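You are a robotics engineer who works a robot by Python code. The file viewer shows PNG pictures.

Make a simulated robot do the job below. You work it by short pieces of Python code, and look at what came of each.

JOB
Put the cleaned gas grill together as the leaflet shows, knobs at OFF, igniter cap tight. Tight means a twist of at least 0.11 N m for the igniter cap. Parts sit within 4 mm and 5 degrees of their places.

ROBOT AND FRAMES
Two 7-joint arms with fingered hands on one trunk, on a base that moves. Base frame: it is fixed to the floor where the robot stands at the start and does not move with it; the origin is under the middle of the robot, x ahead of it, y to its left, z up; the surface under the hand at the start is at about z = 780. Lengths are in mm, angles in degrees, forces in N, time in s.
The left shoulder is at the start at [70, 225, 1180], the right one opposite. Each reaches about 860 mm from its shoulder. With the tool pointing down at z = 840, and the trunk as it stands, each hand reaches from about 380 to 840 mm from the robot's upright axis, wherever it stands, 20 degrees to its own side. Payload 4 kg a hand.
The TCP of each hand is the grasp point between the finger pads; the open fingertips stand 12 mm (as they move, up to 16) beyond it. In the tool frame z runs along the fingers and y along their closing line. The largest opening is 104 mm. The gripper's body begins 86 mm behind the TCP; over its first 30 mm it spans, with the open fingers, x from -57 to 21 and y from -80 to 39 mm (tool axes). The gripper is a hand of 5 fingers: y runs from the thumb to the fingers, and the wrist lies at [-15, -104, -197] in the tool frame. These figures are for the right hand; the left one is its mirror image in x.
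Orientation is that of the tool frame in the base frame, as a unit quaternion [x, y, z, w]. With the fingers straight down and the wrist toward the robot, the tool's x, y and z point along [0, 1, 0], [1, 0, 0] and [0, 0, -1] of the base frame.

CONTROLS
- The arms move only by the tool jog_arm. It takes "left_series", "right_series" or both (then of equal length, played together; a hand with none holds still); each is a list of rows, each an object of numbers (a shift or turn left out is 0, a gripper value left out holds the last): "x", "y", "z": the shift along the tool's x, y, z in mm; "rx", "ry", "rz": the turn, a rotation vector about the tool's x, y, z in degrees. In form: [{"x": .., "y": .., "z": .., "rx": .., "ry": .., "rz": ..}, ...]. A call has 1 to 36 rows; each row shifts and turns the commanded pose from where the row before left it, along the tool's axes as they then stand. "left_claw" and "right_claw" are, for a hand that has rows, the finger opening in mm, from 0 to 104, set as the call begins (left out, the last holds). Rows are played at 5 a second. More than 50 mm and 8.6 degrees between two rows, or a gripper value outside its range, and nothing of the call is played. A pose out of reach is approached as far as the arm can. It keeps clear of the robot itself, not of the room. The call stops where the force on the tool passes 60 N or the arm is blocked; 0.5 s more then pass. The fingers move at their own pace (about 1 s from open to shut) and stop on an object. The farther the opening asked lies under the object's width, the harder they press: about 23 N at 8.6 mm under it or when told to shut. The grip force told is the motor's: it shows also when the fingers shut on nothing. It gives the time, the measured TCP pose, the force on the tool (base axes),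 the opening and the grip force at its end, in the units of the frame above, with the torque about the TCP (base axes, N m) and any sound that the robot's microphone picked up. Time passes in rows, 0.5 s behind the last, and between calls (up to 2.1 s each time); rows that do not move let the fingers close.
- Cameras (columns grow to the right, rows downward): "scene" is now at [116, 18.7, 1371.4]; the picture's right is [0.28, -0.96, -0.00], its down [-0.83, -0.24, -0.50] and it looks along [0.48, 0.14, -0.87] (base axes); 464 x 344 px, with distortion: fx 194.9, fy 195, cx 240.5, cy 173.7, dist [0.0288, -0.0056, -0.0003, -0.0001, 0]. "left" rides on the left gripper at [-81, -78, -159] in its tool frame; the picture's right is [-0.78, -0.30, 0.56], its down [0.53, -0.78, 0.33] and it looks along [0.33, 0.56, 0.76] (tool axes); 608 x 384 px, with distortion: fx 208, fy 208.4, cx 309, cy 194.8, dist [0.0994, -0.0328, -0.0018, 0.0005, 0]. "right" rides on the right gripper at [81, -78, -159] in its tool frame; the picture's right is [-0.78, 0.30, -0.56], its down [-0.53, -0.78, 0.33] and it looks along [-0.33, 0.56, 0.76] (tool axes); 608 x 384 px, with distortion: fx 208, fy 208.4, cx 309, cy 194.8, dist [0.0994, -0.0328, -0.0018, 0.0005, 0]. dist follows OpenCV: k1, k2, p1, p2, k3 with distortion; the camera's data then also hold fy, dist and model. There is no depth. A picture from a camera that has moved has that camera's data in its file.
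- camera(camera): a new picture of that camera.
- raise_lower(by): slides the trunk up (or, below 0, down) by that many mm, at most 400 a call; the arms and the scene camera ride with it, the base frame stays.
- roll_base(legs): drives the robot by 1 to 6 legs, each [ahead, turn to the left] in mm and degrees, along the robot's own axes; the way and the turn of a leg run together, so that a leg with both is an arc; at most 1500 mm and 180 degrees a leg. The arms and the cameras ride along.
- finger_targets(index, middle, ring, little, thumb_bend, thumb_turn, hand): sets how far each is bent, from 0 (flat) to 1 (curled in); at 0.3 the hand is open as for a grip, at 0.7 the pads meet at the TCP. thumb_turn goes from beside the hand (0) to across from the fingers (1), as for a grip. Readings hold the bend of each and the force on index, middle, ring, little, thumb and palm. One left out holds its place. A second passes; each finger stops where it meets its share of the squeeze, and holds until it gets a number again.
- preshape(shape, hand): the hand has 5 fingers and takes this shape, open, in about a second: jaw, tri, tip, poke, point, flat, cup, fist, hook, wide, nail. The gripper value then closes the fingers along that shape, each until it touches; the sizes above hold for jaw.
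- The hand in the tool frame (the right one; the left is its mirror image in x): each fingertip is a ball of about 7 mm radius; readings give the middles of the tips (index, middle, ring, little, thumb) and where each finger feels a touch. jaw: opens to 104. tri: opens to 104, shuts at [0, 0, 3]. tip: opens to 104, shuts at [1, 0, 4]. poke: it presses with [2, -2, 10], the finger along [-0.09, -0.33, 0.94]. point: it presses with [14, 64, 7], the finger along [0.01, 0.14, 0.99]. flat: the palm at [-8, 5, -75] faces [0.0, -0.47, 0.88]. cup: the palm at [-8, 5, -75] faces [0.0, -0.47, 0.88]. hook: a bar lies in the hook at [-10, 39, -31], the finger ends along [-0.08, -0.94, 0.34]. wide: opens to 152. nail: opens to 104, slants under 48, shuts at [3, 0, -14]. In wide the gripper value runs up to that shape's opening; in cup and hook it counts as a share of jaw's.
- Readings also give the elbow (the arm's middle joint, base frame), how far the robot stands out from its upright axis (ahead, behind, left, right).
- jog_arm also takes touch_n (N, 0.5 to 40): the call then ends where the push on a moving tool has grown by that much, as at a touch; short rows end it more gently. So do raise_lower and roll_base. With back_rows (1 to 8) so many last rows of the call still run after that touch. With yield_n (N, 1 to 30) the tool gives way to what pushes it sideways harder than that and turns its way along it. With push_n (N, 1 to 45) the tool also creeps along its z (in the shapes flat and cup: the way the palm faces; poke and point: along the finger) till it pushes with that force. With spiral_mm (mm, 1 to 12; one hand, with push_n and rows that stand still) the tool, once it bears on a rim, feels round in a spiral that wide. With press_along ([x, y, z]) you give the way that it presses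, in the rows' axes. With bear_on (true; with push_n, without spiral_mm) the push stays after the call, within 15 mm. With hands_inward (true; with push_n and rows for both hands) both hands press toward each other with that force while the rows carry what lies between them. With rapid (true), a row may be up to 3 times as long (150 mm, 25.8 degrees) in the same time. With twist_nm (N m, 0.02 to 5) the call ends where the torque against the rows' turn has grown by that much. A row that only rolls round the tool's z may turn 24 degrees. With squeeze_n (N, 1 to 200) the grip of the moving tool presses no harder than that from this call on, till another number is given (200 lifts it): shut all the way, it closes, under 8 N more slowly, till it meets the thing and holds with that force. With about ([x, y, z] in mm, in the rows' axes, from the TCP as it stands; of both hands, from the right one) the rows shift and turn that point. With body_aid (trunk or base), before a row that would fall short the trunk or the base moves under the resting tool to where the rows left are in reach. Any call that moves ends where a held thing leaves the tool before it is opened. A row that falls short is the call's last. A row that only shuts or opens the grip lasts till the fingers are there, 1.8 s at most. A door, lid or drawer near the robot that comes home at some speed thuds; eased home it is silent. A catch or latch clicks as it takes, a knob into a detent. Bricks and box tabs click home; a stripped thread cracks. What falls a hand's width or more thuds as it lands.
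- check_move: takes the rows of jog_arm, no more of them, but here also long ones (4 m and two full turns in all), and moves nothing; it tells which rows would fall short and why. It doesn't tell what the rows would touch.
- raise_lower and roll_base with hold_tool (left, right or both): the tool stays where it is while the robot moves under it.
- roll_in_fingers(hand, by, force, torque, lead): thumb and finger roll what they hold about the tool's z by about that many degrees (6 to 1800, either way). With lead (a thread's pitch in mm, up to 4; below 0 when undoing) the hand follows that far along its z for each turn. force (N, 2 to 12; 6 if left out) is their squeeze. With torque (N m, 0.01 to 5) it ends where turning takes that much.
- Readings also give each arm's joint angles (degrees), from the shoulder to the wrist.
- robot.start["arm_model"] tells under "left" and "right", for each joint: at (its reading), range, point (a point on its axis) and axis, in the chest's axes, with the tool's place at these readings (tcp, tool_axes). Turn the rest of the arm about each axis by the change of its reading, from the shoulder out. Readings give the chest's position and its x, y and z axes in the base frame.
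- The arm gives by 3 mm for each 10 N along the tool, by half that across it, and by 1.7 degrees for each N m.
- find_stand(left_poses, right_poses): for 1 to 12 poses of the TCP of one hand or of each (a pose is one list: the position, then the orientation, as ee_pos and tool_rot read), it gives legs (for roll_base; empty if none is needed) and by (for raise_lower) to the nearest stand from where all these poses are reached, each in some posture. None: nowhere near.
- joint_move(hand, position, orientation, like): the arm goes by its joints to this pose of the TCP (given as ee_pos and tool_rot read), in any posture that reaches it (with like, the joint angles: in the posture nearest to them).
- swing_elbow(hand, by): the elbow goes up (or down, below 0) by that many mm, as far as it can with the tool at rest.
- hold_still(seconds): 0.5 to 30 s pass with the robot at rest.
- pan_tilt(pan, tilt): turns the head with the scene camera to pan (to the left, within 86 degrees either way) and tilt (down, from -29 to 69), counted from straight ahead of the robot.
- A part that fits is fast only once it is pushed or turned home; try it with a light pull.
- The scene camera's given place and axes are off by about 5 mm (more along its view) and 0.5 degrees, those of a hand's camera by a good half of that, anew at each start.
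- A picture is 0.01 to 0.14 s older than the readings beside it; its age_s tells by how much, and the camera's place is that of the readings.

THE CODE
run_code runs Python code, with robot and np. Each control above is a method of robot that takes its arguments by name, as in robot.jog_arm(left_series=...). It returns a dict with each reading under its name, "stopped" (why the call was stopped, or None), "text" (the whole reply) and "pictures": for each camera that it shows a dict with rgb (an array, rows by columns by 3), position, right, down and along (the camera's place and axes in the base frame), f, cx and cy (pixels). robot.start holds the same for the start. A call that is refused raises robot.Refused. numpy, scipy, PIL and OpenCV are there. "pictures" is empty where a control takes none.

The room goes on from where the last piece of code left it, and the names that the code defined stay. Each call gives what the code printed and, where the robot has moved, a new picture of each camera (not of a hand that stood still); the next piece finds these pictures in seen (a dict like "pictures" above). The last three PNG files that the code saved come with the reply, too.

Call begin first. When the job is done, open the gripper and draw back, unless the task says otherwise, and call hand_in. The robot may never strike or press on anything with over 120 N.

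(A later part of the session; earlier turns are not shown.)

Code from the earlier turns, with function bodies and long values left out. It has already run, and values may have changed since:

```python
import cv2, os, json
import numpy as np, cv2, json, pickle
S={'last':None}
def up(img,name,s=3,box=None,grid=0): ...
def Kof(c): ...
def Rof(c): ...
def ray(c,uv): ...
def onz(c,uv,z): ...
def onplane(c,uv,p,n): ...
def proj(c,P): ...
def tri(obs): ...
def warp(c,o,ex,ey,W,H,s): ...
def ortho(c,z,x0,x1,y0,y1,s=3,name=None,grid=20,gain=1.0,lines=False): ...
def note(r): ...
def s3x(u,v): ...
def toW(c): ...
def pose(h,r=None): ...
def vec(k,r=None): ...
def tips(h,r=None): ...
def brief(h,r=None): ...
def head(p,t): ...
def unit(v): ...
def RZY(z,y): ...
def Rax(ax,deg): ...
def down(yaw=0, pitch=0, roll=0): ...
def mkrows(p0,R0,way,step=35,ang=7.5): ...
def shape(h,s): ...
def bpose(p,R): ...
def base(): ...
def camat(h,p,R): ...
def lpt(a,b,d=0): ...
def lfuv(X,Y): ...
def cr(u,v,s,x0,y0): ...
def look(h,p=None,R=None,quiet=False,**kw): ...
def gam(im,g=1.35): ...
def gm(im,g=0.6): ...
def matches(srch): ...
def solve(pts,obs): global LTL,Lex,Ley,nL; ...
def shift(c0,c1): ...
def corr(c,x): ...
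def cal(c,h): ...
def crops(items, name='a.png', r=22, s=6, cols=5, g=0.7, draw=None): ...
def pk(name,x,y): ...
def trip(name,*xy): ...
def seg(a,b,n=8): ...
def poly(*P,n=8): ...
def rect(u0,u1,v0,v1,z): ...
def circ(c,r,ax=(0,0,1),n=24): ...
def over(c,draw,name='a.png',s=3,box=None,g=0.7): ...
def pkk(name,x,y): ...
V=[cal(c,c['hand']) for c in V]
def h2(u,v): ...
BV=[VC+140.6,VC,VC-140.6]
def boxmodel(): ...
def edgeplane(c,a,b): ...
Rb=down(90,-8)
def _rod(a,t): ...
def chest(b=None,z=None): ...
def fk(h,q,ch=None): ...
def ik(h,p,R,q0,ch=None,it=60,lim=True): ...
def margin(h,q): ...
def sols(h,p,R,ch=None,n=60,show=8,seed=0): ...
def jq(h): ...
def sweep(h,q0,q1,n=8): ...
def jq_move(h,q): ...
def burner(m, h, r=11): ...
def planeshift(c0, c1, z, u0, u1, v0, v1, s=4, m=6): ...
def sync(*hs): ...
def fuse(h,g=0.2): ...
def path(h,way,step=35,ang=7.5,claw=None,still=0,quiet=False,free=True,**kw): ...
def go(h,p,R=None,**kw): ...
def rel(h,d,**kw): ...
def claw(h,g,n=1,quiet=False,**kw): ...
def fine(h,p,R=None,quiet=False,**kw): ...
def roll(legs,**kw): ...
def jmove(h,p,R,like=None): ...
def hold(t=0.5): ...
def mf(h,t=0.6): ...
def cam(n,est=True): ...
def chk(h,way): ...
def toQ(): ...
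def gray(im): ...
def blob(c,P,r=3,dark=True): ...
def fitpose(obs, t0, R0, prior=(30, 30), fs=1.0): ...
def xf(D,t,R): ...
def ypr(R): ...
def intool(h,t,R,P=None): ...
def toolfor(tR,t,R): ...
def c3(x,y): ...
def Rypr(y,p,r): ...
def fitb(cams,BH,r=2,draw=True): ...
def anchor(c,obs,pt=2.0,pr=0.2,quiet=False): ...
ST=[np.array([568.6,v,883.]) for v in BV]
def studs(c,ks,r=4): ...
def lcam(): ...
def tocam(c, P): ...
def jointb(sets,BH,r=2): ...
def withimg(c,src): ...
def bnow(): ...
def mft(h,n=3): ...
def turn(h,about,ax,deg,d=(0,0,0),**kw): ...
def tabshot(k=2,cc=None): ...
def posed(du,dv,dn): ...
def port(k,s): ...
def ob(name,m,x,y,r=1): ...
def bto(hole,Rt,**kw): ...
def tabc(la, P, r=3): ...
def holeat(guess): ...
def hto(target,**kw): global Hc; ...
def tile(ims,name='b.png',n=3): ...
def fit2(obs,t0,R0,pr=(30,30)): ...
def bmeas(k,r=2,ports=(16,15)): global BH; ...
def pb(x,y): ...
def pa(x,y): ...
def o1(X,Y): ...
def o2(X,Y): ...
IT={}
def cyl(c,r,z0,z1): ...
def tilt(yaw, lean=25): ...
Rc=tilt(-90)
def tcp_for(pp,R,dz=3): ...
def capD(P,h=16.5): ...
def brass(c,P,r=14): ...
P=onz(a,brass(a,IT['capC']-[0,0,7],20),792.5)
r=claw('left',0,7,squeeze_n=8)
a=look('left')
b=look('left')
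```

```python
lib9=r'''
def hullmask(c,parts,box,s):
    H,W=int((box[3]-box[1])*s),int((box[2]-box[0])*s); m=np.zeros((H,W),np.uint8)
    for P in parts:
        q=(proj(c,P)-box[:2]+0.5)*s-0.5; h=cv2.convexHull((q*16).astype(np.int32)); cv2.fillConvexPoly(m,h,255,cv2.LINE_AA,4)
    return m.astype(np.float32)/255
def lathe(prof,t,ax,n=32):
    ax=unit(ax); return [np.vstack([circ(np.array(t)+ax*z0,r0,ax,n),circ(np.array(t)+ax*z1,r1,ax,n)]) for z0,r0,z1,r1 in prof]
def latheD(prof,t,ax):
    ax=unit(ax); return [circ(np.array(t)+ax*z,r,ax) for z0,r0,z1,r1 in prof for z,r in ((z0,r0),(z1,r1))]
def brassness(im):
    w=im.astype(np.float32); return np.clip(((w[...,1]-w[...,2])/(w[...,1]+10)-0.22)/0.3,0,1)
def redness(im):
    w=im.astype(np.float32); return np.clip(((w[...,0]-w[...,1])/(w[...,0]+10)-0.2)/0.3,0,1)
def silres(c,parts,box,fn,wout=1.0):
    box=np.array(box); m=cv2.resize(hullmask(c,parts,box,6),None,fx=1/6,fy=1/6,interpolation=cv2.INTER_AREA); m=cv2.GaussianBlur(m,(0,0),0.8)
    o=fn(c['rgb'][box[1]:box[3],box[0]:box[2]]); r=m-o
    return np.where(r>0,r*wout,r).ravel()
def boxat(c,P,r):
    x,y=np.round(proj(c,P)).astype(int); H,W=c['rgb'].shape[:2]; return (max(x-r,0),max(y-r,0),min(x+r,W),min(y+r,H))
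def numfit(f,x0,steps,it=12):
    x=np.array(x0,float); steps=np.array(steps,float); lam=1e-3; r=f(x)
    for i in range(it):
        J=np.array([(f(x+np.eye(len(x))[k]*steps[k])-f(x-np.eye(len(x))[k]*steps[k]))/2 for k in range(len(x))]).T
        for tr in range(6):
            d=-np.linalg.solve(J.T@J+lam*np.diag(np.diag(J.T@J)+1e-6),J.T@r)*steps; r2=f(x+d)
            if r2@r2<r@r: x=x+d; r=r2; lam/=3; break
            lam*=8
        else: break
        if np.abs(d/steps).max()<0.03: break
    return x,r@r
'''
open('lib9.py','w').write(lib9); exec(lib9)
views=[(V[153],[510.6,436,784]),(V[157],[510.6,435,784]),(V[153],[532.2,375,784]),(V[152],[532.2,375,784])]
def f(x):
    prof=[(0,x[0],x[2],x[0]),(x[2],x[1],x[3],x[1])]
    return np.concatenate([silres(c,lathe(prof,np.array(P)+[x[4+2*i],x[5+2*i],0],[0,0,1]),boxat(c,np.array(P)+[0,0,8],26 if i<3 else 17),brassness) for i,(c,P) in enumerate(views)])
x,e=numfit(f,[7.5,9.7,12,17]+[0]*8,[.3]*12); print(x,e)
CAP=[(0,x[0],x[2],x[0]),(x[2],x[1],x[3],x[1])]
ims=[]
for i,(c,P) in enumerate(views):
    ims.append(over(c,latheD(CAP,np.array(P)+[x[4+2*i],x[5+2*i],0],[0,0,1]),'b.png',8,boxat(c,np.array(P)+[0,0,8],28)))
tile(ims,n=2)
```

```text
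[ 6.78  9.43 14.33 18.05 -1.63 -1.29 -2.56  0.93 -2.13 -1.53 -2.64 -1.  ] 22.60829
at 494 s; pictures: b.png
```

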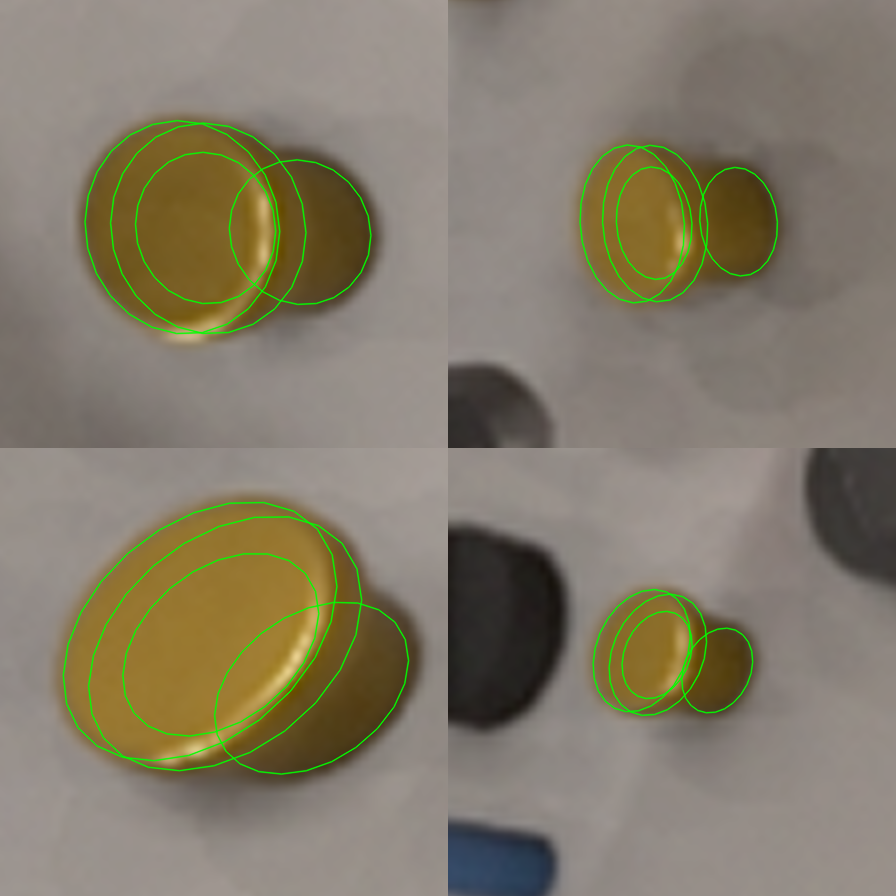

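```python
CAP=[(0,6.9,14.3,6.9),(14.3,9.5,18,9.5)]
def axof(a,b): return unit([np.tan(np.radians(a)),np.tan(np.radians(b)),1])
def fitlathe(cs,prof,t0,fn,r,wout=0.35,pri=(2,2,2,15,15),a0=(0,0),off=None,zc=10):
    boxes=[boxat(c,np.array(t0)+[0,0,zc],rr) for c,rr in zip(cs,r)]
    def f(x):
        ax=axof(*x[3:5]); t=np.array(t0)+[0,0,zc]+x[:3]-ax*zc
        return np.r_[np.concatenate([silres(c,lathe(prof,t,ax),bx,fn,wout) for c,bx in zip(cs,boxes)]),(x-np.r_[0,0,0,a0])/np.array(pri)*0.5]
    x,e=numfit(f,np.r_[0,0,0,a0],[.3,.3,.3,1.5,1.5],20); ax=axof(*x[3:5]); t=np.array(t0)+[0,0,zc]+x[:3]-ax*zc
    print('base',t.round(1),'tilt u,v',x[3:].round(1),'err',round(e,1)); return t,ax
ims=[]
for c in (V[158],V[159],V[160]):
    t0=c['tool'][0]+Rc[:,2]*2.5-[0,0,12]
    t,ax=fitlathe([c],CAP,t0,brassness,[19]); print(' rel',t-c['tool'][0]); ims.append(over(c,latheD(CAP,t,ax),'b.png',8,boxat(c,t+[0,0,8],25)))
tile(ims,'a.png')
CH=intool('left',t,np.eye(3),c['tool']); CAX=c['tool'][1].T@ax
go('right',[560,-330,1060],Rb,quiet=True); brief('right')
```

```text
base [510.1 437.6 783.9] tilt u,v [-2.7  0.6] err 1.9
 rel [  0.73   1.32 -13.66]
base [507.7 437.8 783.7] tilt u,v [0.6 0.1] err 2.8
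 rel [ -1.7    1.89 -14.04]
base [509.  436.7 808.8] tilt u,v [ 1.6 -1.4] err 2.4
 rel [ -0.02   0.9  -12.36]
R t 495.4 stop: None | p [ 560.4 -327.  1060.4] z [-0.   -0.14 -0.99] y [-0.    0.99 -0.14] F [-0.7 -0.5 -0.6] T [-0.02  0.   -0.03] gap 33.0 grip 0.0 ff [0.0, 0.0, 0.1, 0.0, 0.0, 0.1] elb [ 284. -427. 1165.]
   >> left_touch: [[-1.2, 7.9, 0.2], -, -, -, [-0.6, -9.5, 0.3]] | right joints allow a turn about the tool's z of: [230.0, -20.0]
at 495 s; pictures: scene, right, b.png, a.png
```

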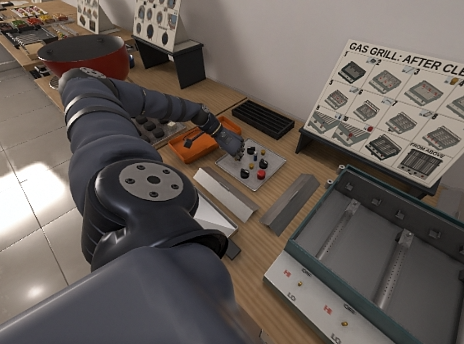

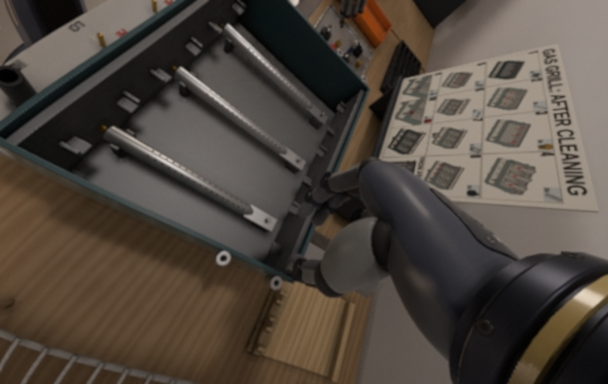

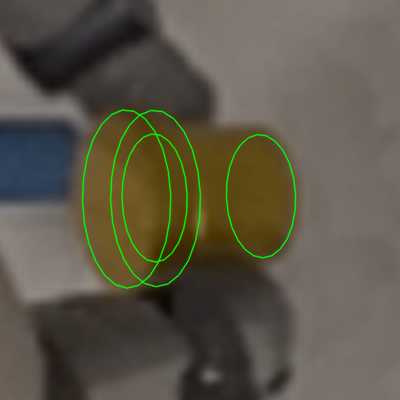

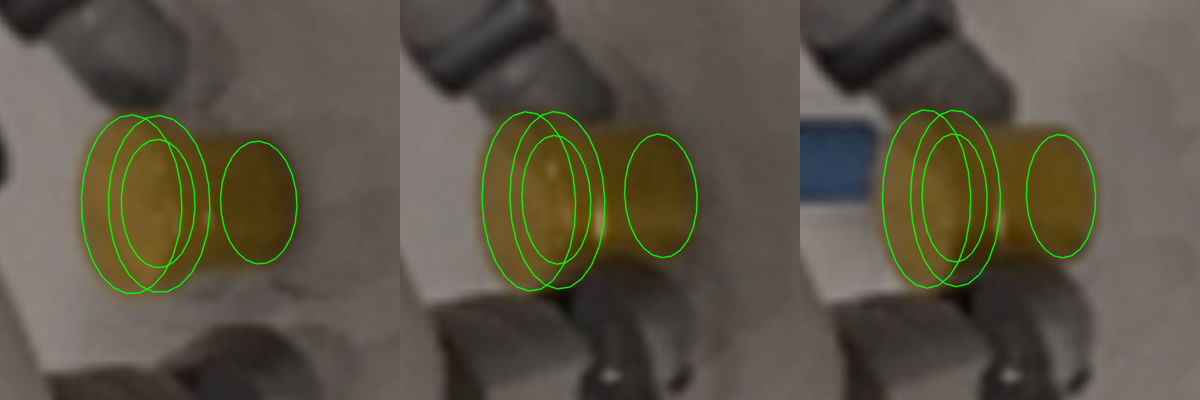

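```python
path('left',[([505,430,1020],Rc),([520,60,1020],Rc)],quiet=True); print(jq('left'))
Rr=down(50,35)
chk('right',[([560,-160,1040],Rr)])
go('right',[560,-160,1040],Rr); print(jq('right'))
go('left',[540,-20,1020],Rc,quiet=True,step=20)
a=look('left'); b=look('right')
t0=a['tool'][0]+a['tool'][1]@CH[0]
crops([(a,t0+[0,0,9]),(b,t0+[0,0,9])],'a.png',r=28,s=10,draw=[])
```

```text
[ 70.3  61.  -61.1 122.9  79.6 -62.1 -25.6]
every row is in reach
R t 501.4 stop: None | p [ 558.  -159.9 1040.4] z [ 0.37  0.43 -0.82] y [0.53 0.63 0.57] F [ 0.   0.2 -0.8] T [ 0.04  0.03 -0.01] gap 33.0 grip 0.0 ff [0.0, 0.1, 0.0, 0.1, 0.0, 0.0] elb [ 194. -471. 1029.]
   >> left_touch: [[-1.3, 8.8, 0.9], -, -, -, [-0.9, -8.5, 1.0]] | right joints allow a turn about the tool's z of: [170.0, -160.0]
[ 53.   38.  -45.5 101.7  85.1 -43.4 -20.7]
view 161 left [ 541.8  -20.1 1019.5] elbow [ 390.  372. 1118.]
view 162 right [ 559.  -159.3 1040. ] elbow [ 194. -471. 1029.]
at 504 s; pictures: scene, right, left, a.png
```

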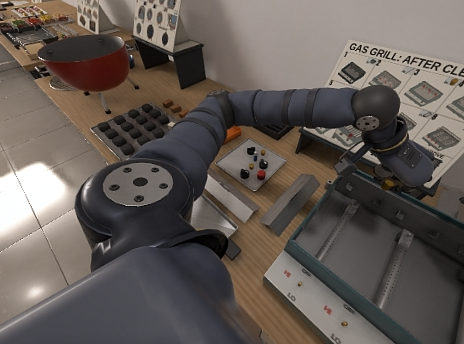

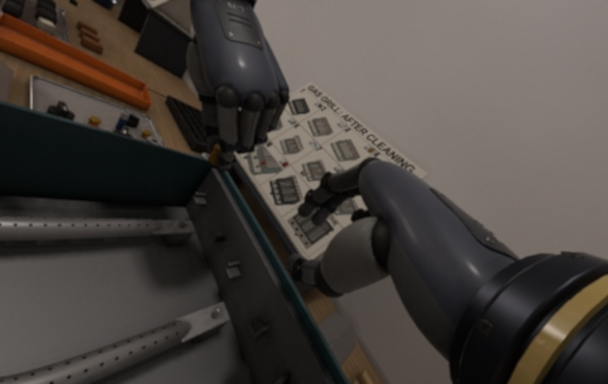

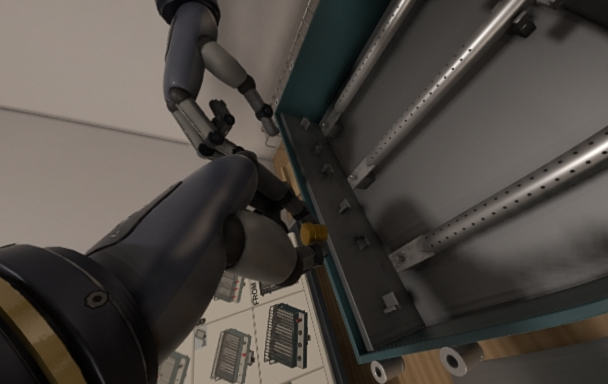

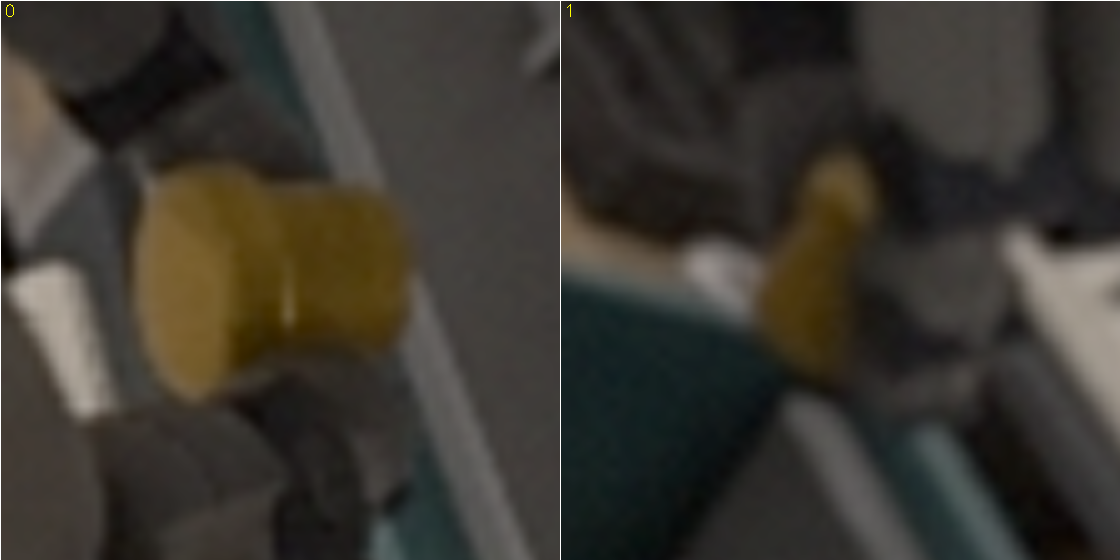

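```python
CAP=[(0,6.9,12.7,6.9),(12.7,9.6,18,9.6)]
ims=[]
for tu in (0,10,20):
    ax=axof(tu,-1); tt=t0+[0,0,11]-ax*11
    ims+= [over(c,latheD(CAP,tt,ax)+[seg(tt+unit(np.cross(ax,c['position']-tt))*s_*6.9,tt+ax*12+unit(np.cross(ax,c['position']-tt))*s_*6.9,2) for s_ in (1,-1)],'b.png',10,boxat(c,t0+[0,0,9],20)) for c in (a,b)]
tile([ims[i] for i in (0,2,4,1,3,5)],'a.png'); os.remove('b.png')
```

```text
at 504 s; pictures: a.png
```

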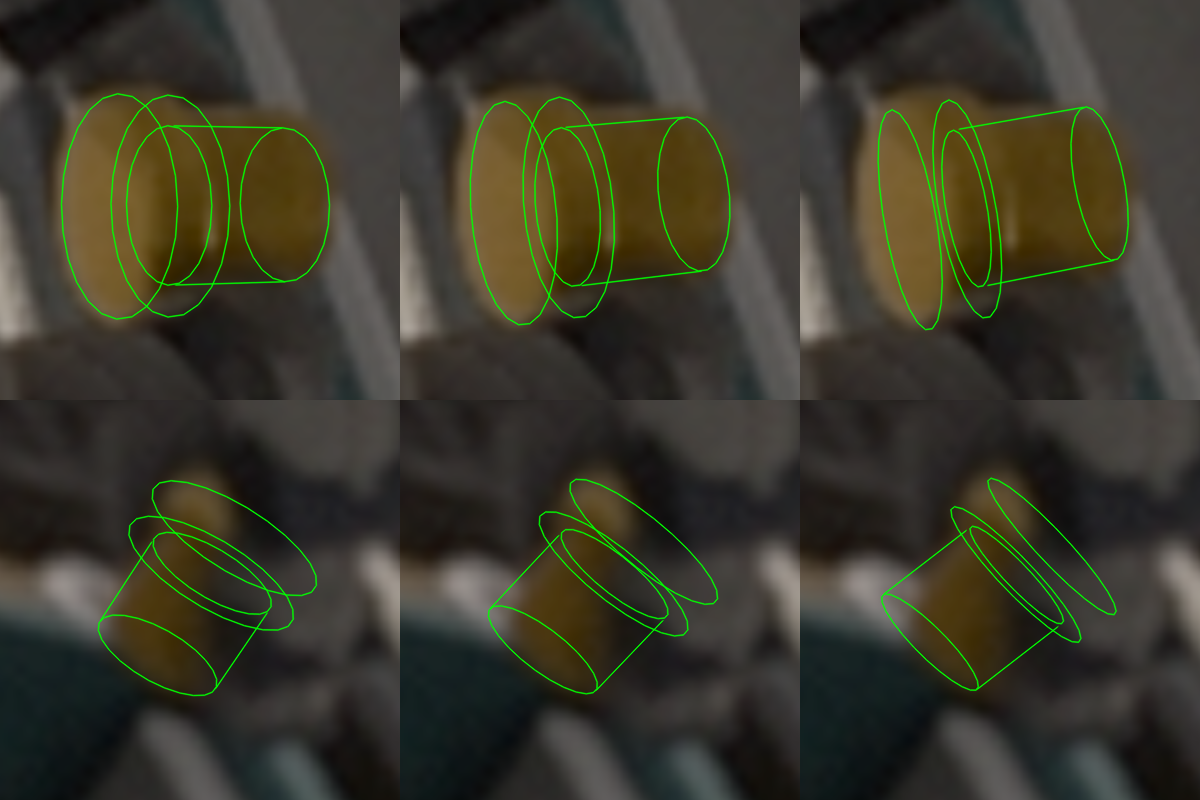

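```python
go('right',[550,-300,1010],down(45,30),quiet=True); brief('right')
ax=axof(4,-1); base0=t0+[0,0,11]-ax*11
CH=a['tool'][1].T@(base0-a['tool'][0]); print(CH)
Rc2=tilt(-90,29)
def capto(P,R=None,**kw):
    R=Rc2 if R is None else R
    return go('left',np.array(P,float)-R@CH,R,**kw)
capto([560,BV[1],990],quiet=True); capto([568.6,BV[1],915],step=15,touch_n=2.5); capto([568.6,BV[1],892],step=8,touch_n=2)
def capview(k,name='a.png',others=True):
    a=look('left',quiet=True); tb=a['tool'][0]+a['tool'][1]@CH
    D=[seg(ST[k]-[0,0,11],ST[k],2),circ(ST[k]-[0,0,11],3.5),poly([540,BV[k]+12,872],[585.6,BV[k]+12,872],[585.6,BV[k]-12,872],[540,BV[k]-12,872]),circ(tb,6.9),[tb]]
    cs=[a]+([look('right',quiet=True)] if others else [])
    crops([(c,ST[k]) for c in cs],name,r=30,s=11,draw=D,g=.6); return cs
cs=capview(1)
```

```text
R t 505.7 stop: None | p [ 550.  -302.2 1012.6] z [ 0.35  0.36 -0.86] y [0.61 0.61 0.5 ] F [ 0.  -0.4  0.8] T [0.01 0.03 0.02] gap 33.0 grip 0.0 ff [0.0, 0.0, 0.0, 0.0, 0.0, 0.0] elb [ 133. -515. 1046.]
   >> left_touch: [[-1.4, 9.2, 1.2], -, -, -, [0.5, -9.6, 0.5]] | right joints allow a turn about the tool's z of: [180.0, -150.0]
[-5.96 -1.12 10.82]
L t 511.1 stop: None | p [ 569.5 -141.3  923.8] z [ 0.48  0.   -0.88] y [ 0. -1. -0.] F [0.2 0.5 0. ] T [ 0.01 -0.    0.  ] gap 10.2 grip 4.1 ff [3.7, 0.0, 0.0, 0.0, 3.8, 0.1] elb [ 417.  263. 1069.]
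   >> left_touch: [[-1.2, 7.9, 1.6], -, -, -, [-0.2, -9.0, 1.2]] | left joints allow a turn about the tool's z of: [170.0, -130.0]
L t 512.7 stop: None | p [ 569.2 -139.2  903.6] z [ 0.48  0.   -0.88] y [ 0. -1. -0.] F [-0.2 -1.  -0.8] T [-0.02  0.02  0.03] gap 10.9 grip 3.6 ff [3.8, 0.1, 0.1, 0.0, 3.7, 0.0] elb [ 412.  264. 1061.]
   >> left_touch: [[-0.7, 7.7, 0.7], -, -, -, [-1.3, -9.6, 0.5]] | left joints allow a turn about the tool's z of: [170.0, -130.0]
at 514 s; pictures: scene, right, left, a.png
```

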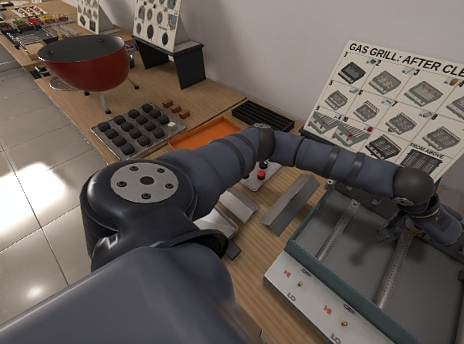

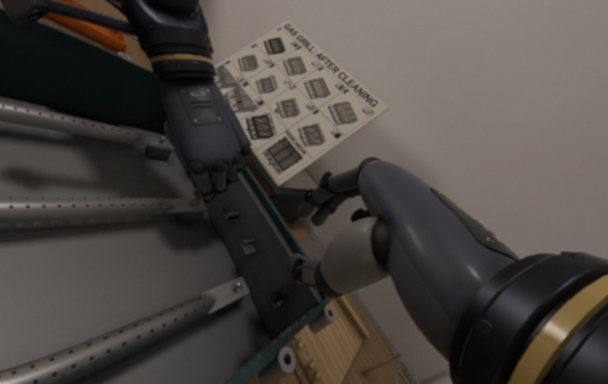

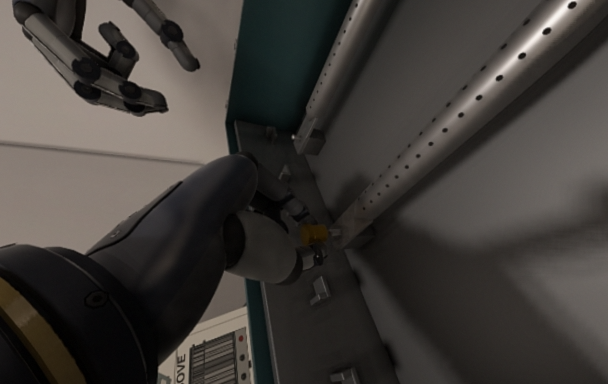

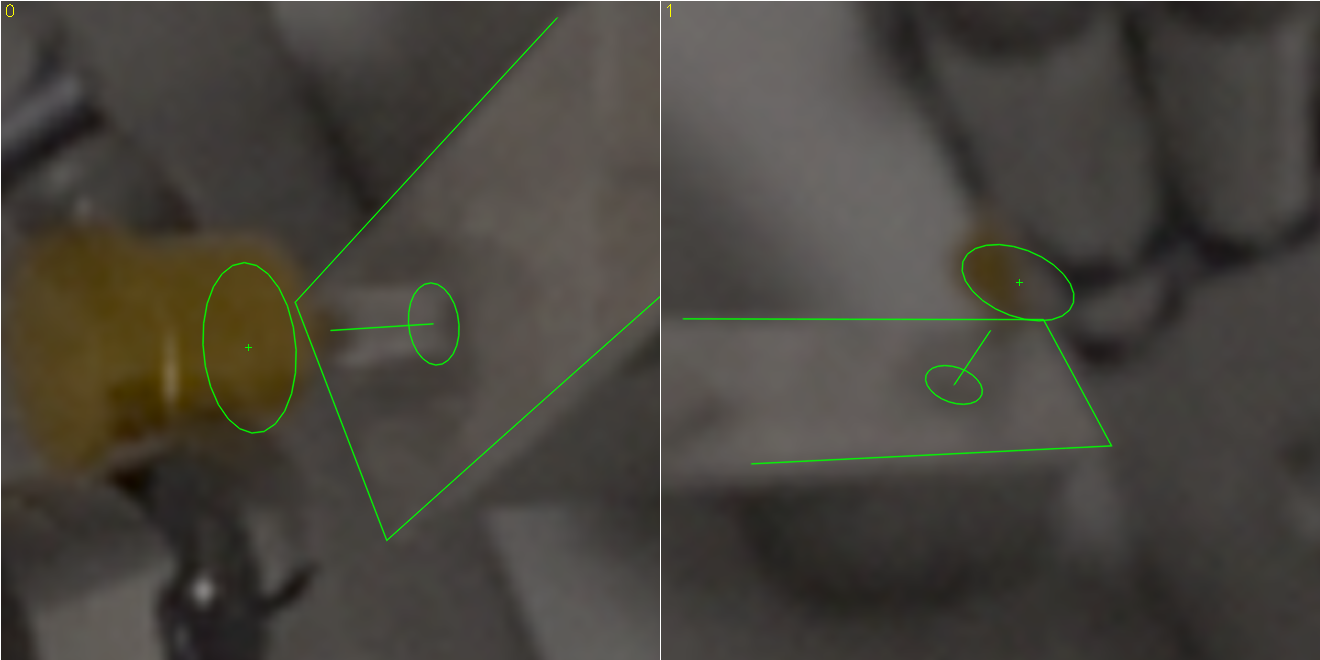

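```python
def avg(h,n=8):
    c=cam(h); ims=[c['rgb'].astype(np.float32)]+[cam(h)['rgb'].astype(np.float32) for i in range(n-1)]; c['f32']=np.mean(ims,0); c['rgb']=c['f32'].round().astype(np.uint8); return c
def zoom(c,P,r=28,s=12,draw=(),lo=1,hi=99.3,g=0.8):
    uv=proj(c,P) if len(P)==3 else np.array(P,float); rx,ry=(r,r) if np.isscalar(r) else r
    M=np.array([[1/s,0,uv[0]-rx],[0,1/s,uv[1]-ry]]); src=c.get('f32',c['rgb'].astype(np.float32))
    t=cv2.warpAffine(src,M,(int(2*rx*s),int(2*ry*s)),flags=cv2.INTER_CUBIC|cv2.WARP_INVERSE_MAP)
    a,b=np.percentile(t,lo),np.percentile(t,hi); t=(255*np.clip((t-a)/(b-a),0,1)**g).astype(np.uint8)
    for L in draw:
        q=(proj(c,np.array(L,float).reshape(-1,3))-uv+[rx,ry])*s
        if len(q)==1: cv2.drawMarker(t,tuple(int(round(a)) for a in q[0]),(0,255,0),cv2.MARKER_CROSS,7,1)
        else:
            for a,b in zip(q[:-1],q[1:]):
                if min(a[0],b[0])>-3e4: cv2.line(t,tuple((a*16).astype(int).tolist()),tuple((b*16).astype(int).tolist()),(0,255,0),1,cv2.LINE_AA,4)
    return t
a=avg('left'); b=avg('right')
tile([zoom(a,ST[1]+[0,0,7],(30,24),11),zoom(b,ST[1]+[0,0,7],(30,24),11)],'a.png',2)
```

```text
at 514 s; pictures: a.png
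```

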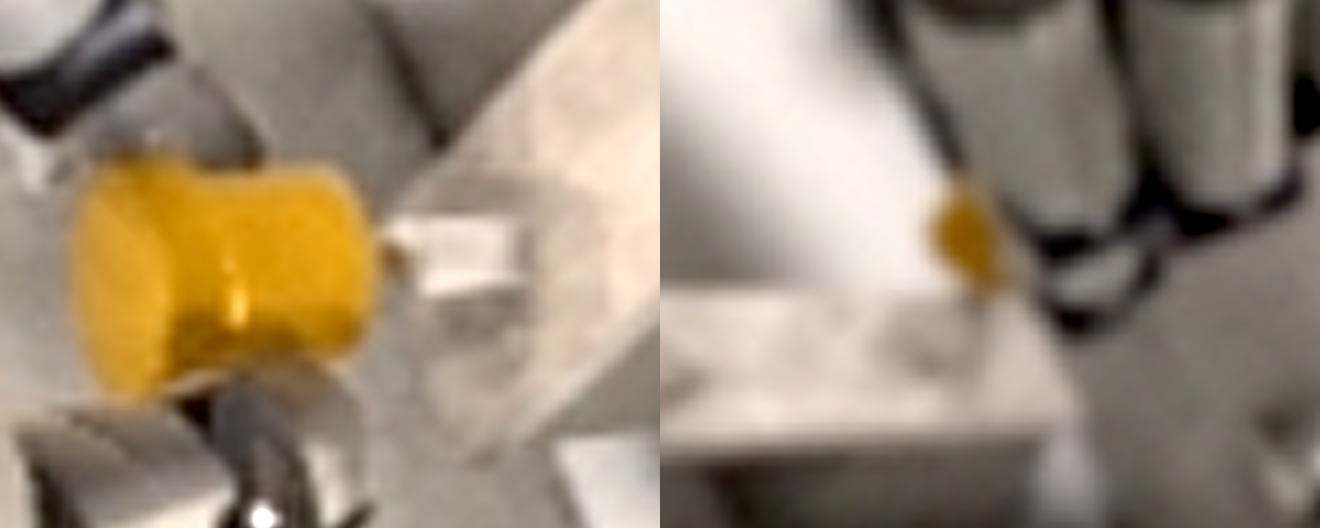

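```python
ims=[]
def capshot(k,n=4): return zoom(avg('left',n),ST[k]+[0,0,0],(25,20),8)
f0=mf('left')
for i in range(6):
    rel('left',[0,0,-2],quiet=True,free=False); F,T=mft('left',1); ims.append(capshot(1)); print(S['last']['left_finger forces'],S['last'].get('left_touch'))
    if F[2]>1.2: break
tile(ims)
```

```text
F [ 0.23  0.1  -0.46] T [-0.01  0.02 -0.02] p [ 571.  -139.7  903. ] cmd [ 568.7 -140.6  902.2]
[4.1, 0.1, 0.1, 0.0, 3.9, 0.1] [[-1.0, 7.9, 2.0], None, None, None, [-0.5, -9.9, 1.0]]
  F [ 0.39 -0.2  -0.2 ] T [ 0.01 -0.   -0.02] p [ 570.5 -139.6  899.4] cmd [ 568.7 -140.6  900.2]
[4.0, 0.0, 0.1, 0.0, 3.9, 0.1] [[-1.3, 7.4, 2.1], None, None, None, [-0.2, -9.3, 1.3]]
  F [ 0.09  0.5  -0.28] T [-0.   -0.01  0.02] p [ 570.2 -141.6  899. ] cmd [ 568.7 -140.6  898.2]
[4.0, 0.1, 0.0, 0.0, 3.8, 0.0] [[-1.2, 7.2, 2.0], None, None, None, [0.1, -8.8, 1.1]]
  F [-0.36  0.04 -0.5 ] T [-0.03 -0.03  0.  ] p [ 569.8 -143.2  896.3] cmd [ 568.7 -140.6  896.2]
[4.1, 0.0, 0.0, 0.0, 3.8, 0.1] [[-0.9, 6.8, 2.5], None, None, None, [-0.3, -9.1, 0.9]]
  F [0.24 0.07 0.43] T [-0.01  0.02  0.03] p [ 570.2 -141.5  893.3] cmd [ 568.7 -140.6  894.2]
[4.1, 0.0, 0.0, 0.0, 3.7, 0.0] [[-0.9, 7.9, 2.1], None, None, None, [1.8, -8.4, 0.8]]
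  F [0.58 0.13 1.83] T [ 0.01 -0.03  0.  ] p [ 568.2 -139.9  892.9] cmd [ 568.7 -140.6  892.2]
[3.8, 0.0, 0.0, 0.0, 4.0, 0.0] [[-2.1, 8.0, 1.6], None, None, None, [-0.7, -9.1, 2.0]]
at 521 s; pictures: scene, left, b.png
```

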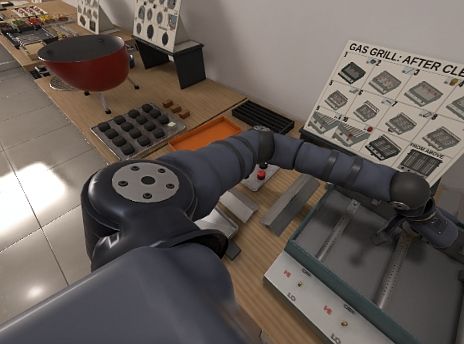

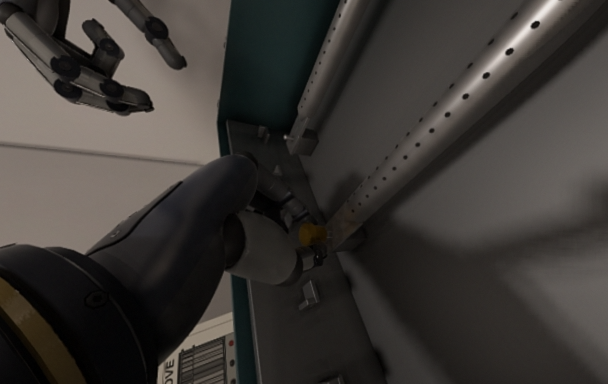

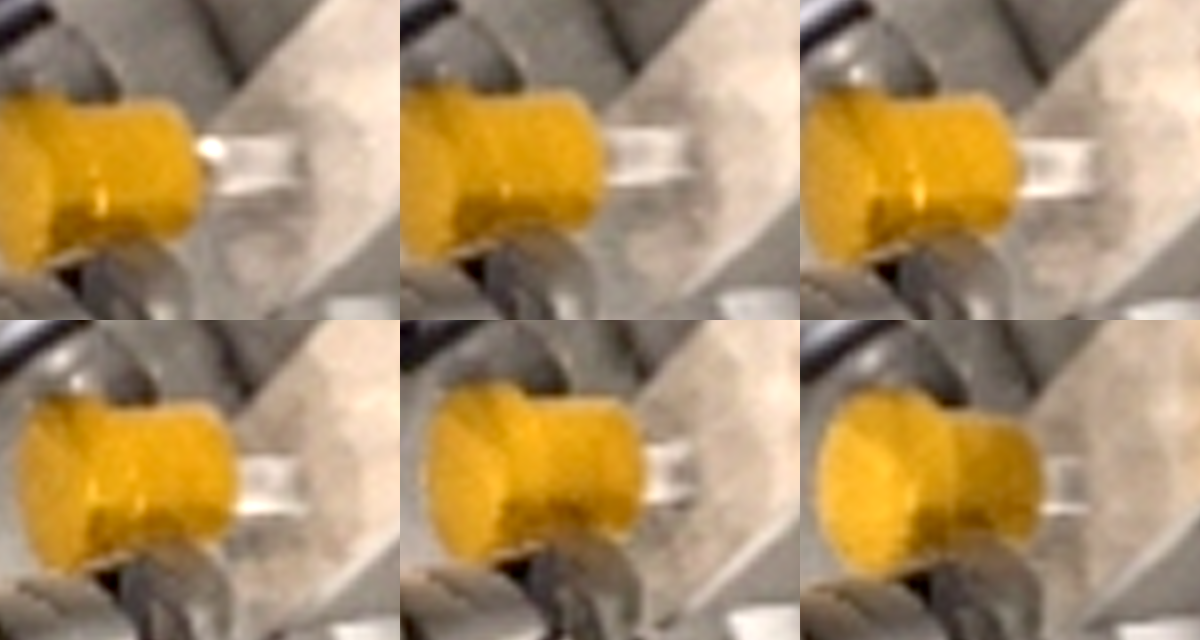

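```python
ims=[]
for i in range(3):
    rel('left',[0,0,-1.5],quiet=True,free=False); F,T=mft('left',1); ims.append(capshot(1)); print(S['last']['left_finger forces'],S['last'].get('left_touch'))
    if F[2]>5: break
claw('left',28,4,quiet=True); ims.append(capshot(1))
rel('left',[0,0,22],step=8,quiet=True); a=avg('left',6); b=avg('right',6)
D=latheD(CAP,[568.6,BV[1],872],[0,0,1])
tile(ims); tile([zoom(a,ST[1],(30,24),11,D),zoom(b,ST[1],(30,24),11,D)],'a.png',2)
```

```text
F [0.6  0.22 0.41] T [ 0.01 -0.01 -0.01] p [ 569.2 -141.3  890.5] cmd [ 568.7 -140.6  890.7]
[3.4, 0.0, 0.1, 0.1, 3.7, 0.0] [[-0.4, 8.9, 0.5], None, None, None, [0.6, -8.8, 1.8]]
  F [1.11 1.1  0.2 ] T [-0.   -0.01  0.  ] p [ 569.  -141.5  889.9] cmd [ 568.7 -140.6  889.2]
[3.2, 0.1, 0.0, 0.0, 4.1, 0.0] [[-1.0, 8.4, 0.9], None, None, None, [-0.2, -9.7, 1.7]]
  F [0.62 0.9  0.18] T [ 0.02 -0.04  0.  ] p [ 570.2 -141.1  887.6] cmd [ 568.7 -140.6  887.7]
[3.1, 0.0, 0.0, 0.1, 3.9, 0.0] [[0.0, 8.3, 2.1], None, None, None, [-0.1, -8.8, 2.0]]
at 527 s; pictures: scene, left, b.png, a.png
```

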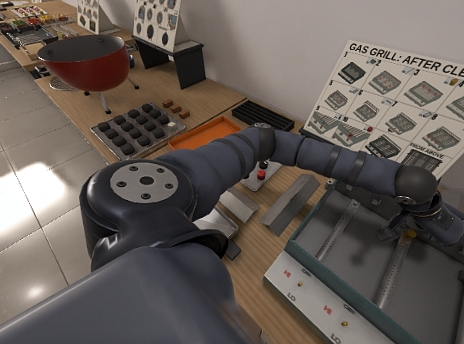

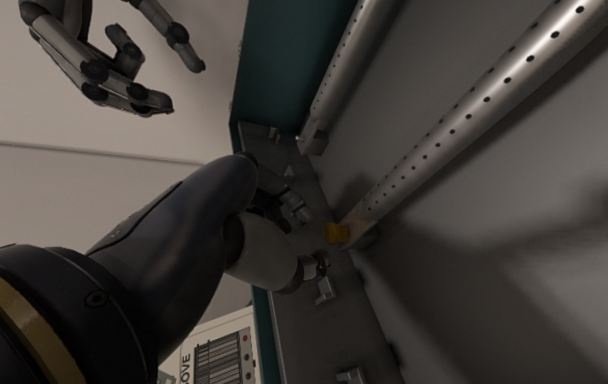

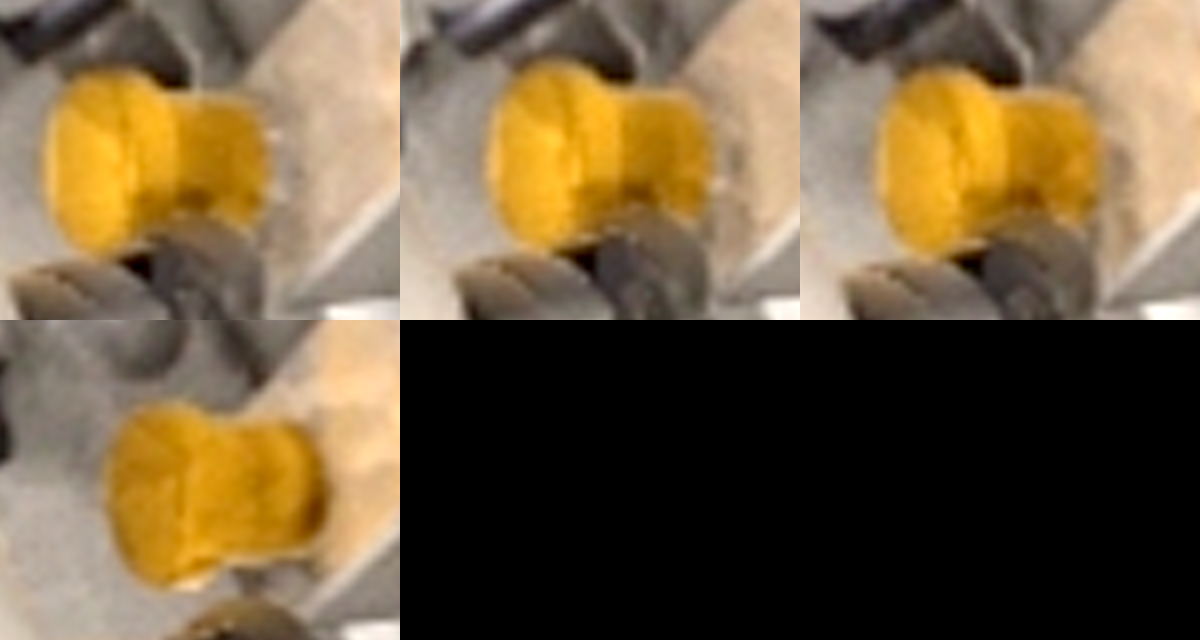

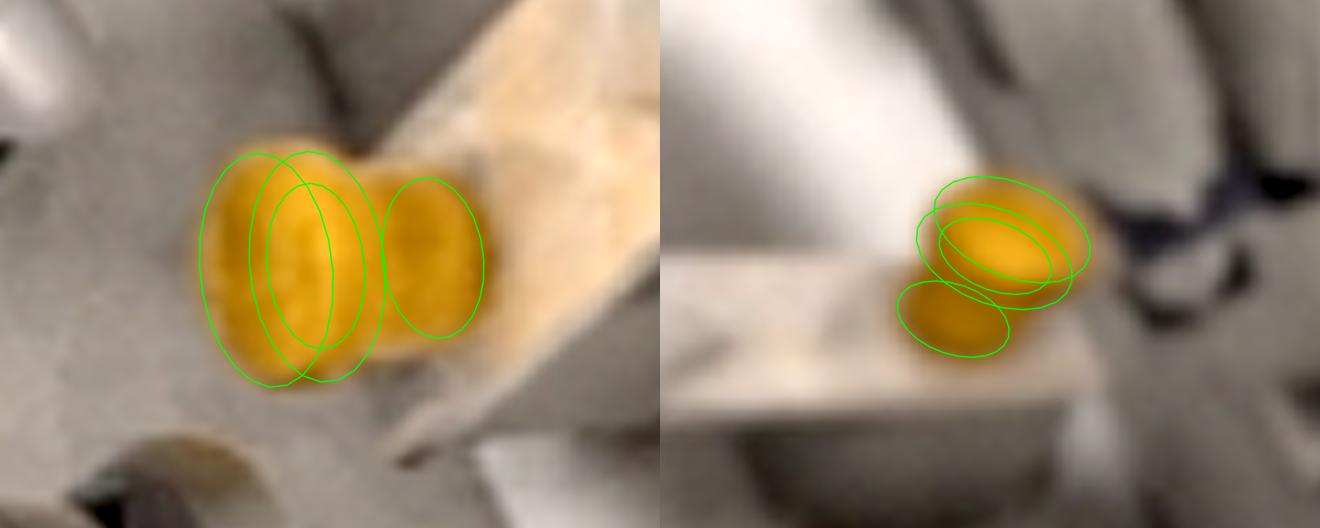

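```python
rel('left',[0,0,15],quiet=True)
r=shape('left','poke'); print(r['left_fingertips'])
def pokept(h): return np.array([-2 if h=='left' else 2,-2,10.])
def pokeat(h,P,R,**kw):
    # ball of the poking fingertip: its middle is ~8 mm behind the pressing point
    tip=np.array(S['last'][h+'_fingertips'][0]); return go(h,np.array(P,float)+[0,0,9]-R@tip,R,**kw)
pokeat('left',[568.6,BV[1],902],Rc2,step=10,touch_n=3)
a=avg('left',4); ims=[zoom(a,ST[1],(30,24),8)]
r=pokeat('left',[568.6,BV[1],885],Rc2,step=3,touch_n=2.5); print(tips('left')[0])
for i in range(6):
    rel('left',[0,0,-1],quiet=True,free=False); F,T=mft('left',1); print(tips('left')[0].round(1),[l for l in S['last']['text'].split('\n') if 'sound' in l or 'click' in l])
    if F[2]>14: break
ims.append(zoom(avg('left',4),ST[1],(30,24),8)); tile(ims,n=2)
```

```text
[[-1.2, 5.1, 4.0], [9.1, -3.5, -42.2], [24.1, -6.6, -50.9], [38.3, -8.9, -55.4], [-12.9, 1.0, -39.3]]
L t 529.8 stop: None | p [ 567.9 -135.7  913.9] z [ 0.49 -0.01 -0.87] y [-0. -1.  0.] F [ 0.9 -0.   1. ] T [-0.02 -0.02 -0.02] gap 0.1 grip 0.0 ff [0.0, 0.1, 0.0, 0.0, 0.0, 0.1] elb [ 416.  270. 1064.]
   >> left joints allow a turn about the tool's z of: [170.0, -130.0]
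L t 531.5 stop: stopped in row 6 (left hand): the force on the tool changed by as much as was asked; the commanded pose now lies on the row's line, as far along as the tool got | p [ 568.3 -138.7  904.4] z [ 0.49 -0.01 -0.87] y [-0. -1.  0.] F [-0.6 -0.8  1.1] T [0.02 0.02 0.04] gap 0.1 grip 0.1 ff [1.4, 0.1, 0.0, 0.0, 0.0, 0.0] elb [ 413.  271. 1059.]
   >> left_touch: [[-4.8, 4.4, 11.1], -, -, -, -] | left joints allow a turn about the tool's z of: [170.0, -130.0] | heard: snap | stopped in row 6 (left hand): the force on the tool changed by as much as was asked; the commanded pose now lies on the row's line, as far along as the tool got
[ 567.33 -139.88  900.78]
  F [-0.76 -0.24  2.3 ] T [-0.02  0.05  0.02] p [ 568.6 -137.7  901.8] cmd [ 568.3 -138.7  903.4]
[ 567.6 -138.9  898.2] []
  F [-0.37 -0.92  4.07] T [-0.03 -0.03  0.03] p [ 568.5 -138.2  901.8] cmd [ 568.3 -138.7  902.4]
[ 567.5 -139.4  898.2] []
  F [-0.48 -1.28  5.55] T [-0.01  0.    0.01] p [ 568.7 -138.3  901.7] cmd [ 568.3 -138.7  901.4]
[ 568.7 -138.4  898.5] []
  F [ 0.41 -0.81  6.76] T [-0.01 -0.03  0.  ] p [ 569.5 -138.8  902.4] cmd [ 568.3 -138.7  900.4]
[ 568.7 -137.2  898.3] []
  F [ 1.28 -0.22  8.31] T [-0.   -0.02  0.04] p [ 568.9 -138.5  902.9] cmd [ 568.3 -138.7  899.4]
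[ 568.7 -138.2  899.3] []
  F [ 1.14 -0.24  9.35] T [-0.01 -0.03  0.02] p [ 568.7 -138.5  904. ] cmd [ 568.3 -138.7  898.4]
[ 568.5 -138.2  900.4] []
at 537 s; pictures: scene, left, b.png
```

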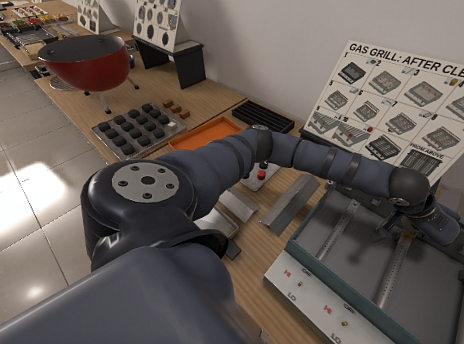

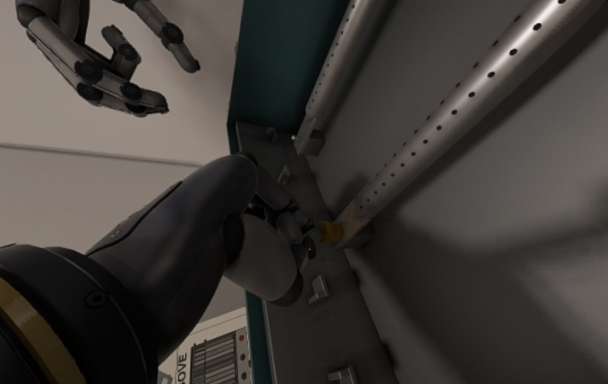

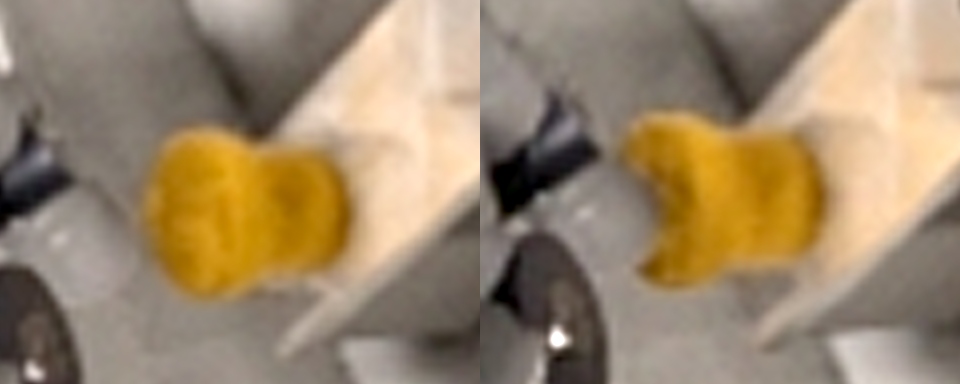

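```python
rel('left',[0,0,25],step=10,quiet=True); go('left',[540,-120,1020],Rc2,quiet=True)
shape('left','tip')
RB=tilt(-80)
path('left',[([520,100,1020],Rc),([520,340,980],RB)],quiet=True,claw=26); print(jq('left'))
a=look('left',tcp_for([530.5,374,845],RB),RB,step=20); print(jq('left'))
def findcap(a,guess):
    t,ax=fitlathe([a],CAP,[guess[0],guess[1],783.3],brassness,[17],wout=0.8,pri=(5,5,0.01,0.05,0.05)); return t
t=findcap(a,[531,374.5]); 
D=[[p] for p in IT.values()]+latheD(CAP,t,[0,0,1])
over(a,D,'a.png',6,(270,160,420,290))
```

```text
[ 57.1 102.7 -65.2 111.6 121.6 -44.5 -79.7]
view 165 left [528.4 371.8 848.9] elbow [ 181.  527. 1187.]
[  51.8   94.8  -81.2   99.7  134.5  -30.9 -104.9]
base [531.1 376.3 783.3] tilt u,v [ 0. -0.] err 3.6
at 546 s; pictures: scene, left, a.png
```

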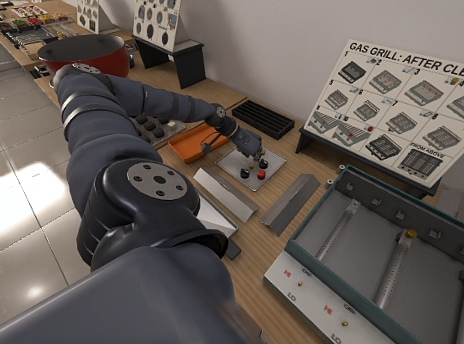

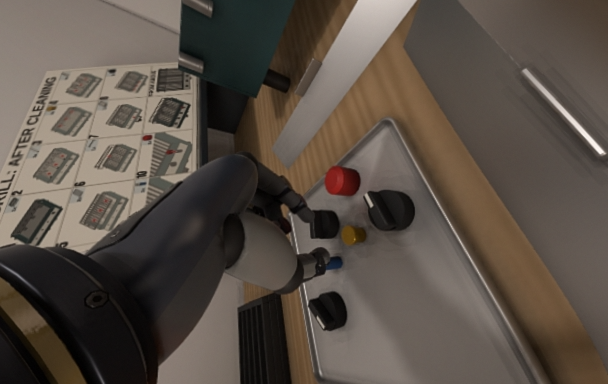

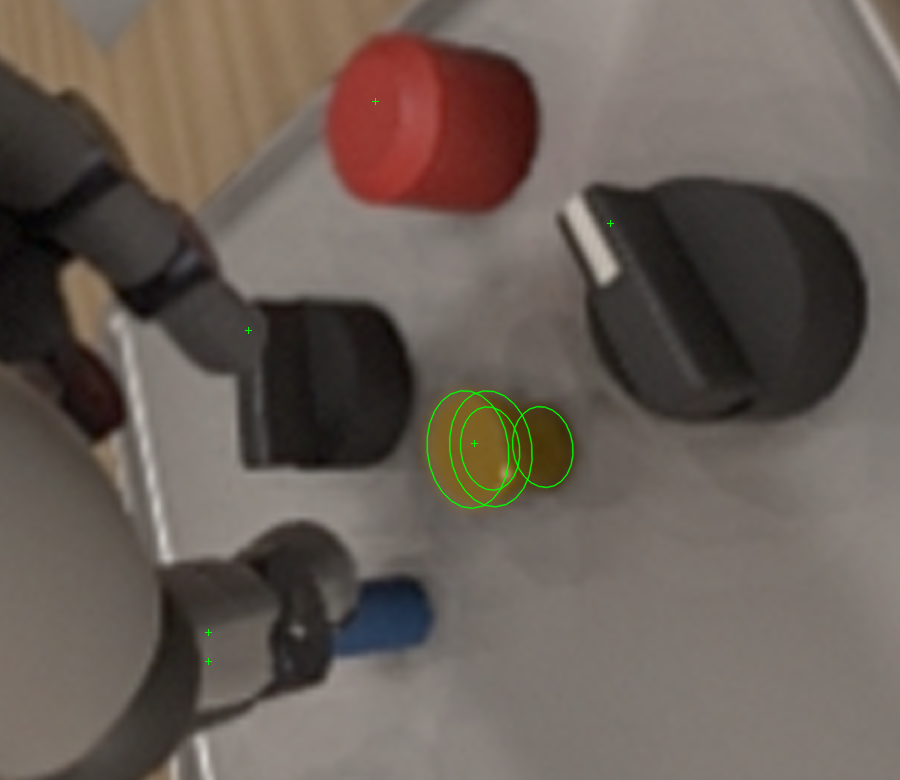

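```python
def pickcap(P,R):
    go('left',tcp_for([P[0],P[1],815],R),R,step=10,touch_n=2,quiet=True)
    r=go('left',tcp_for([P[0],P[1],795.8],R),R,step=5,touch_n=2)
    if r['stopped']:
        if pose('left')[0][2]>801: print('stopped high'); return False
        rel('left',[0,0,1],quiet=True)
    claw('left',0,7,squeeze_n=8)
    rel('left',[0,0,30],step=8,quiet=True); brief('left'); return True
ok=pickcap([531.1,375.8],RB)
a=avg('left',4); tile([zoom(a,a['tool'][0],(30,24),11)],'a.png',1)
```

```text
L t 549.3 stop: None | p [530.1 376.7 798.2] z [ 0.42  0.07 -0.91] y [ 0.17 -0.98  0.01] F [-0.1  0.1  0.4] T [ 0.01 -0.02 -0.01] gap 26.3 grip 0.0 ff [0.1, 0.0, 0.1, 0.0, 0.0, 0.0] elb [ 200.  525. 1169.]
   >> left joints allow a turn about the tool's z of: [180.0, -10.0]
L t 551.6 stop: None | p [530.2 376.6 798.3] z [ 0.42  0.07 -0.91] y [ 0.17 -0.99  0.  ] F [-1.1  0.1 -0.4] T [-0.01  0.    0.  ] gap 13.5 grip 7.8 ff [6.2, 0.0, 0.1, 0.0, 6.1, 0.0] elb [ 200.  525. 1169.]
   >> left_mean force: [0.09, -0.06, 0.26] | left_touch: [[0.1, 6.8, 1.2], -, -, -, [0.2, -10.0, -0.4]] | right_mean force: [-0.11, 0.14, -0.11] | left joints allow a turn about the tool's z of: [180.0, -10.0]
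L t 552.8 stop: None | p [529.8 376.2 828.7] z [ 0.42  0.07 -0.91] y [ 0.17 -0.99  0.  ] F [-0.8  0.5  1.2] T [0.01 0.01 0.  ] gap 13.5 grip 7.5 ff [6.2, 0.0, 0.0, 0.0, 6.0, 0.0] elb [ 188.  524. 1181.]
   >> left_touch: [[0.6, 7.3, 1.2], -, -, -, [-0.2, -9.7, -0.3]] | left joints allow a turn about the tool's z of: [150.0, -20.0]
at 553 s; pictures: scene, left, a.png
```

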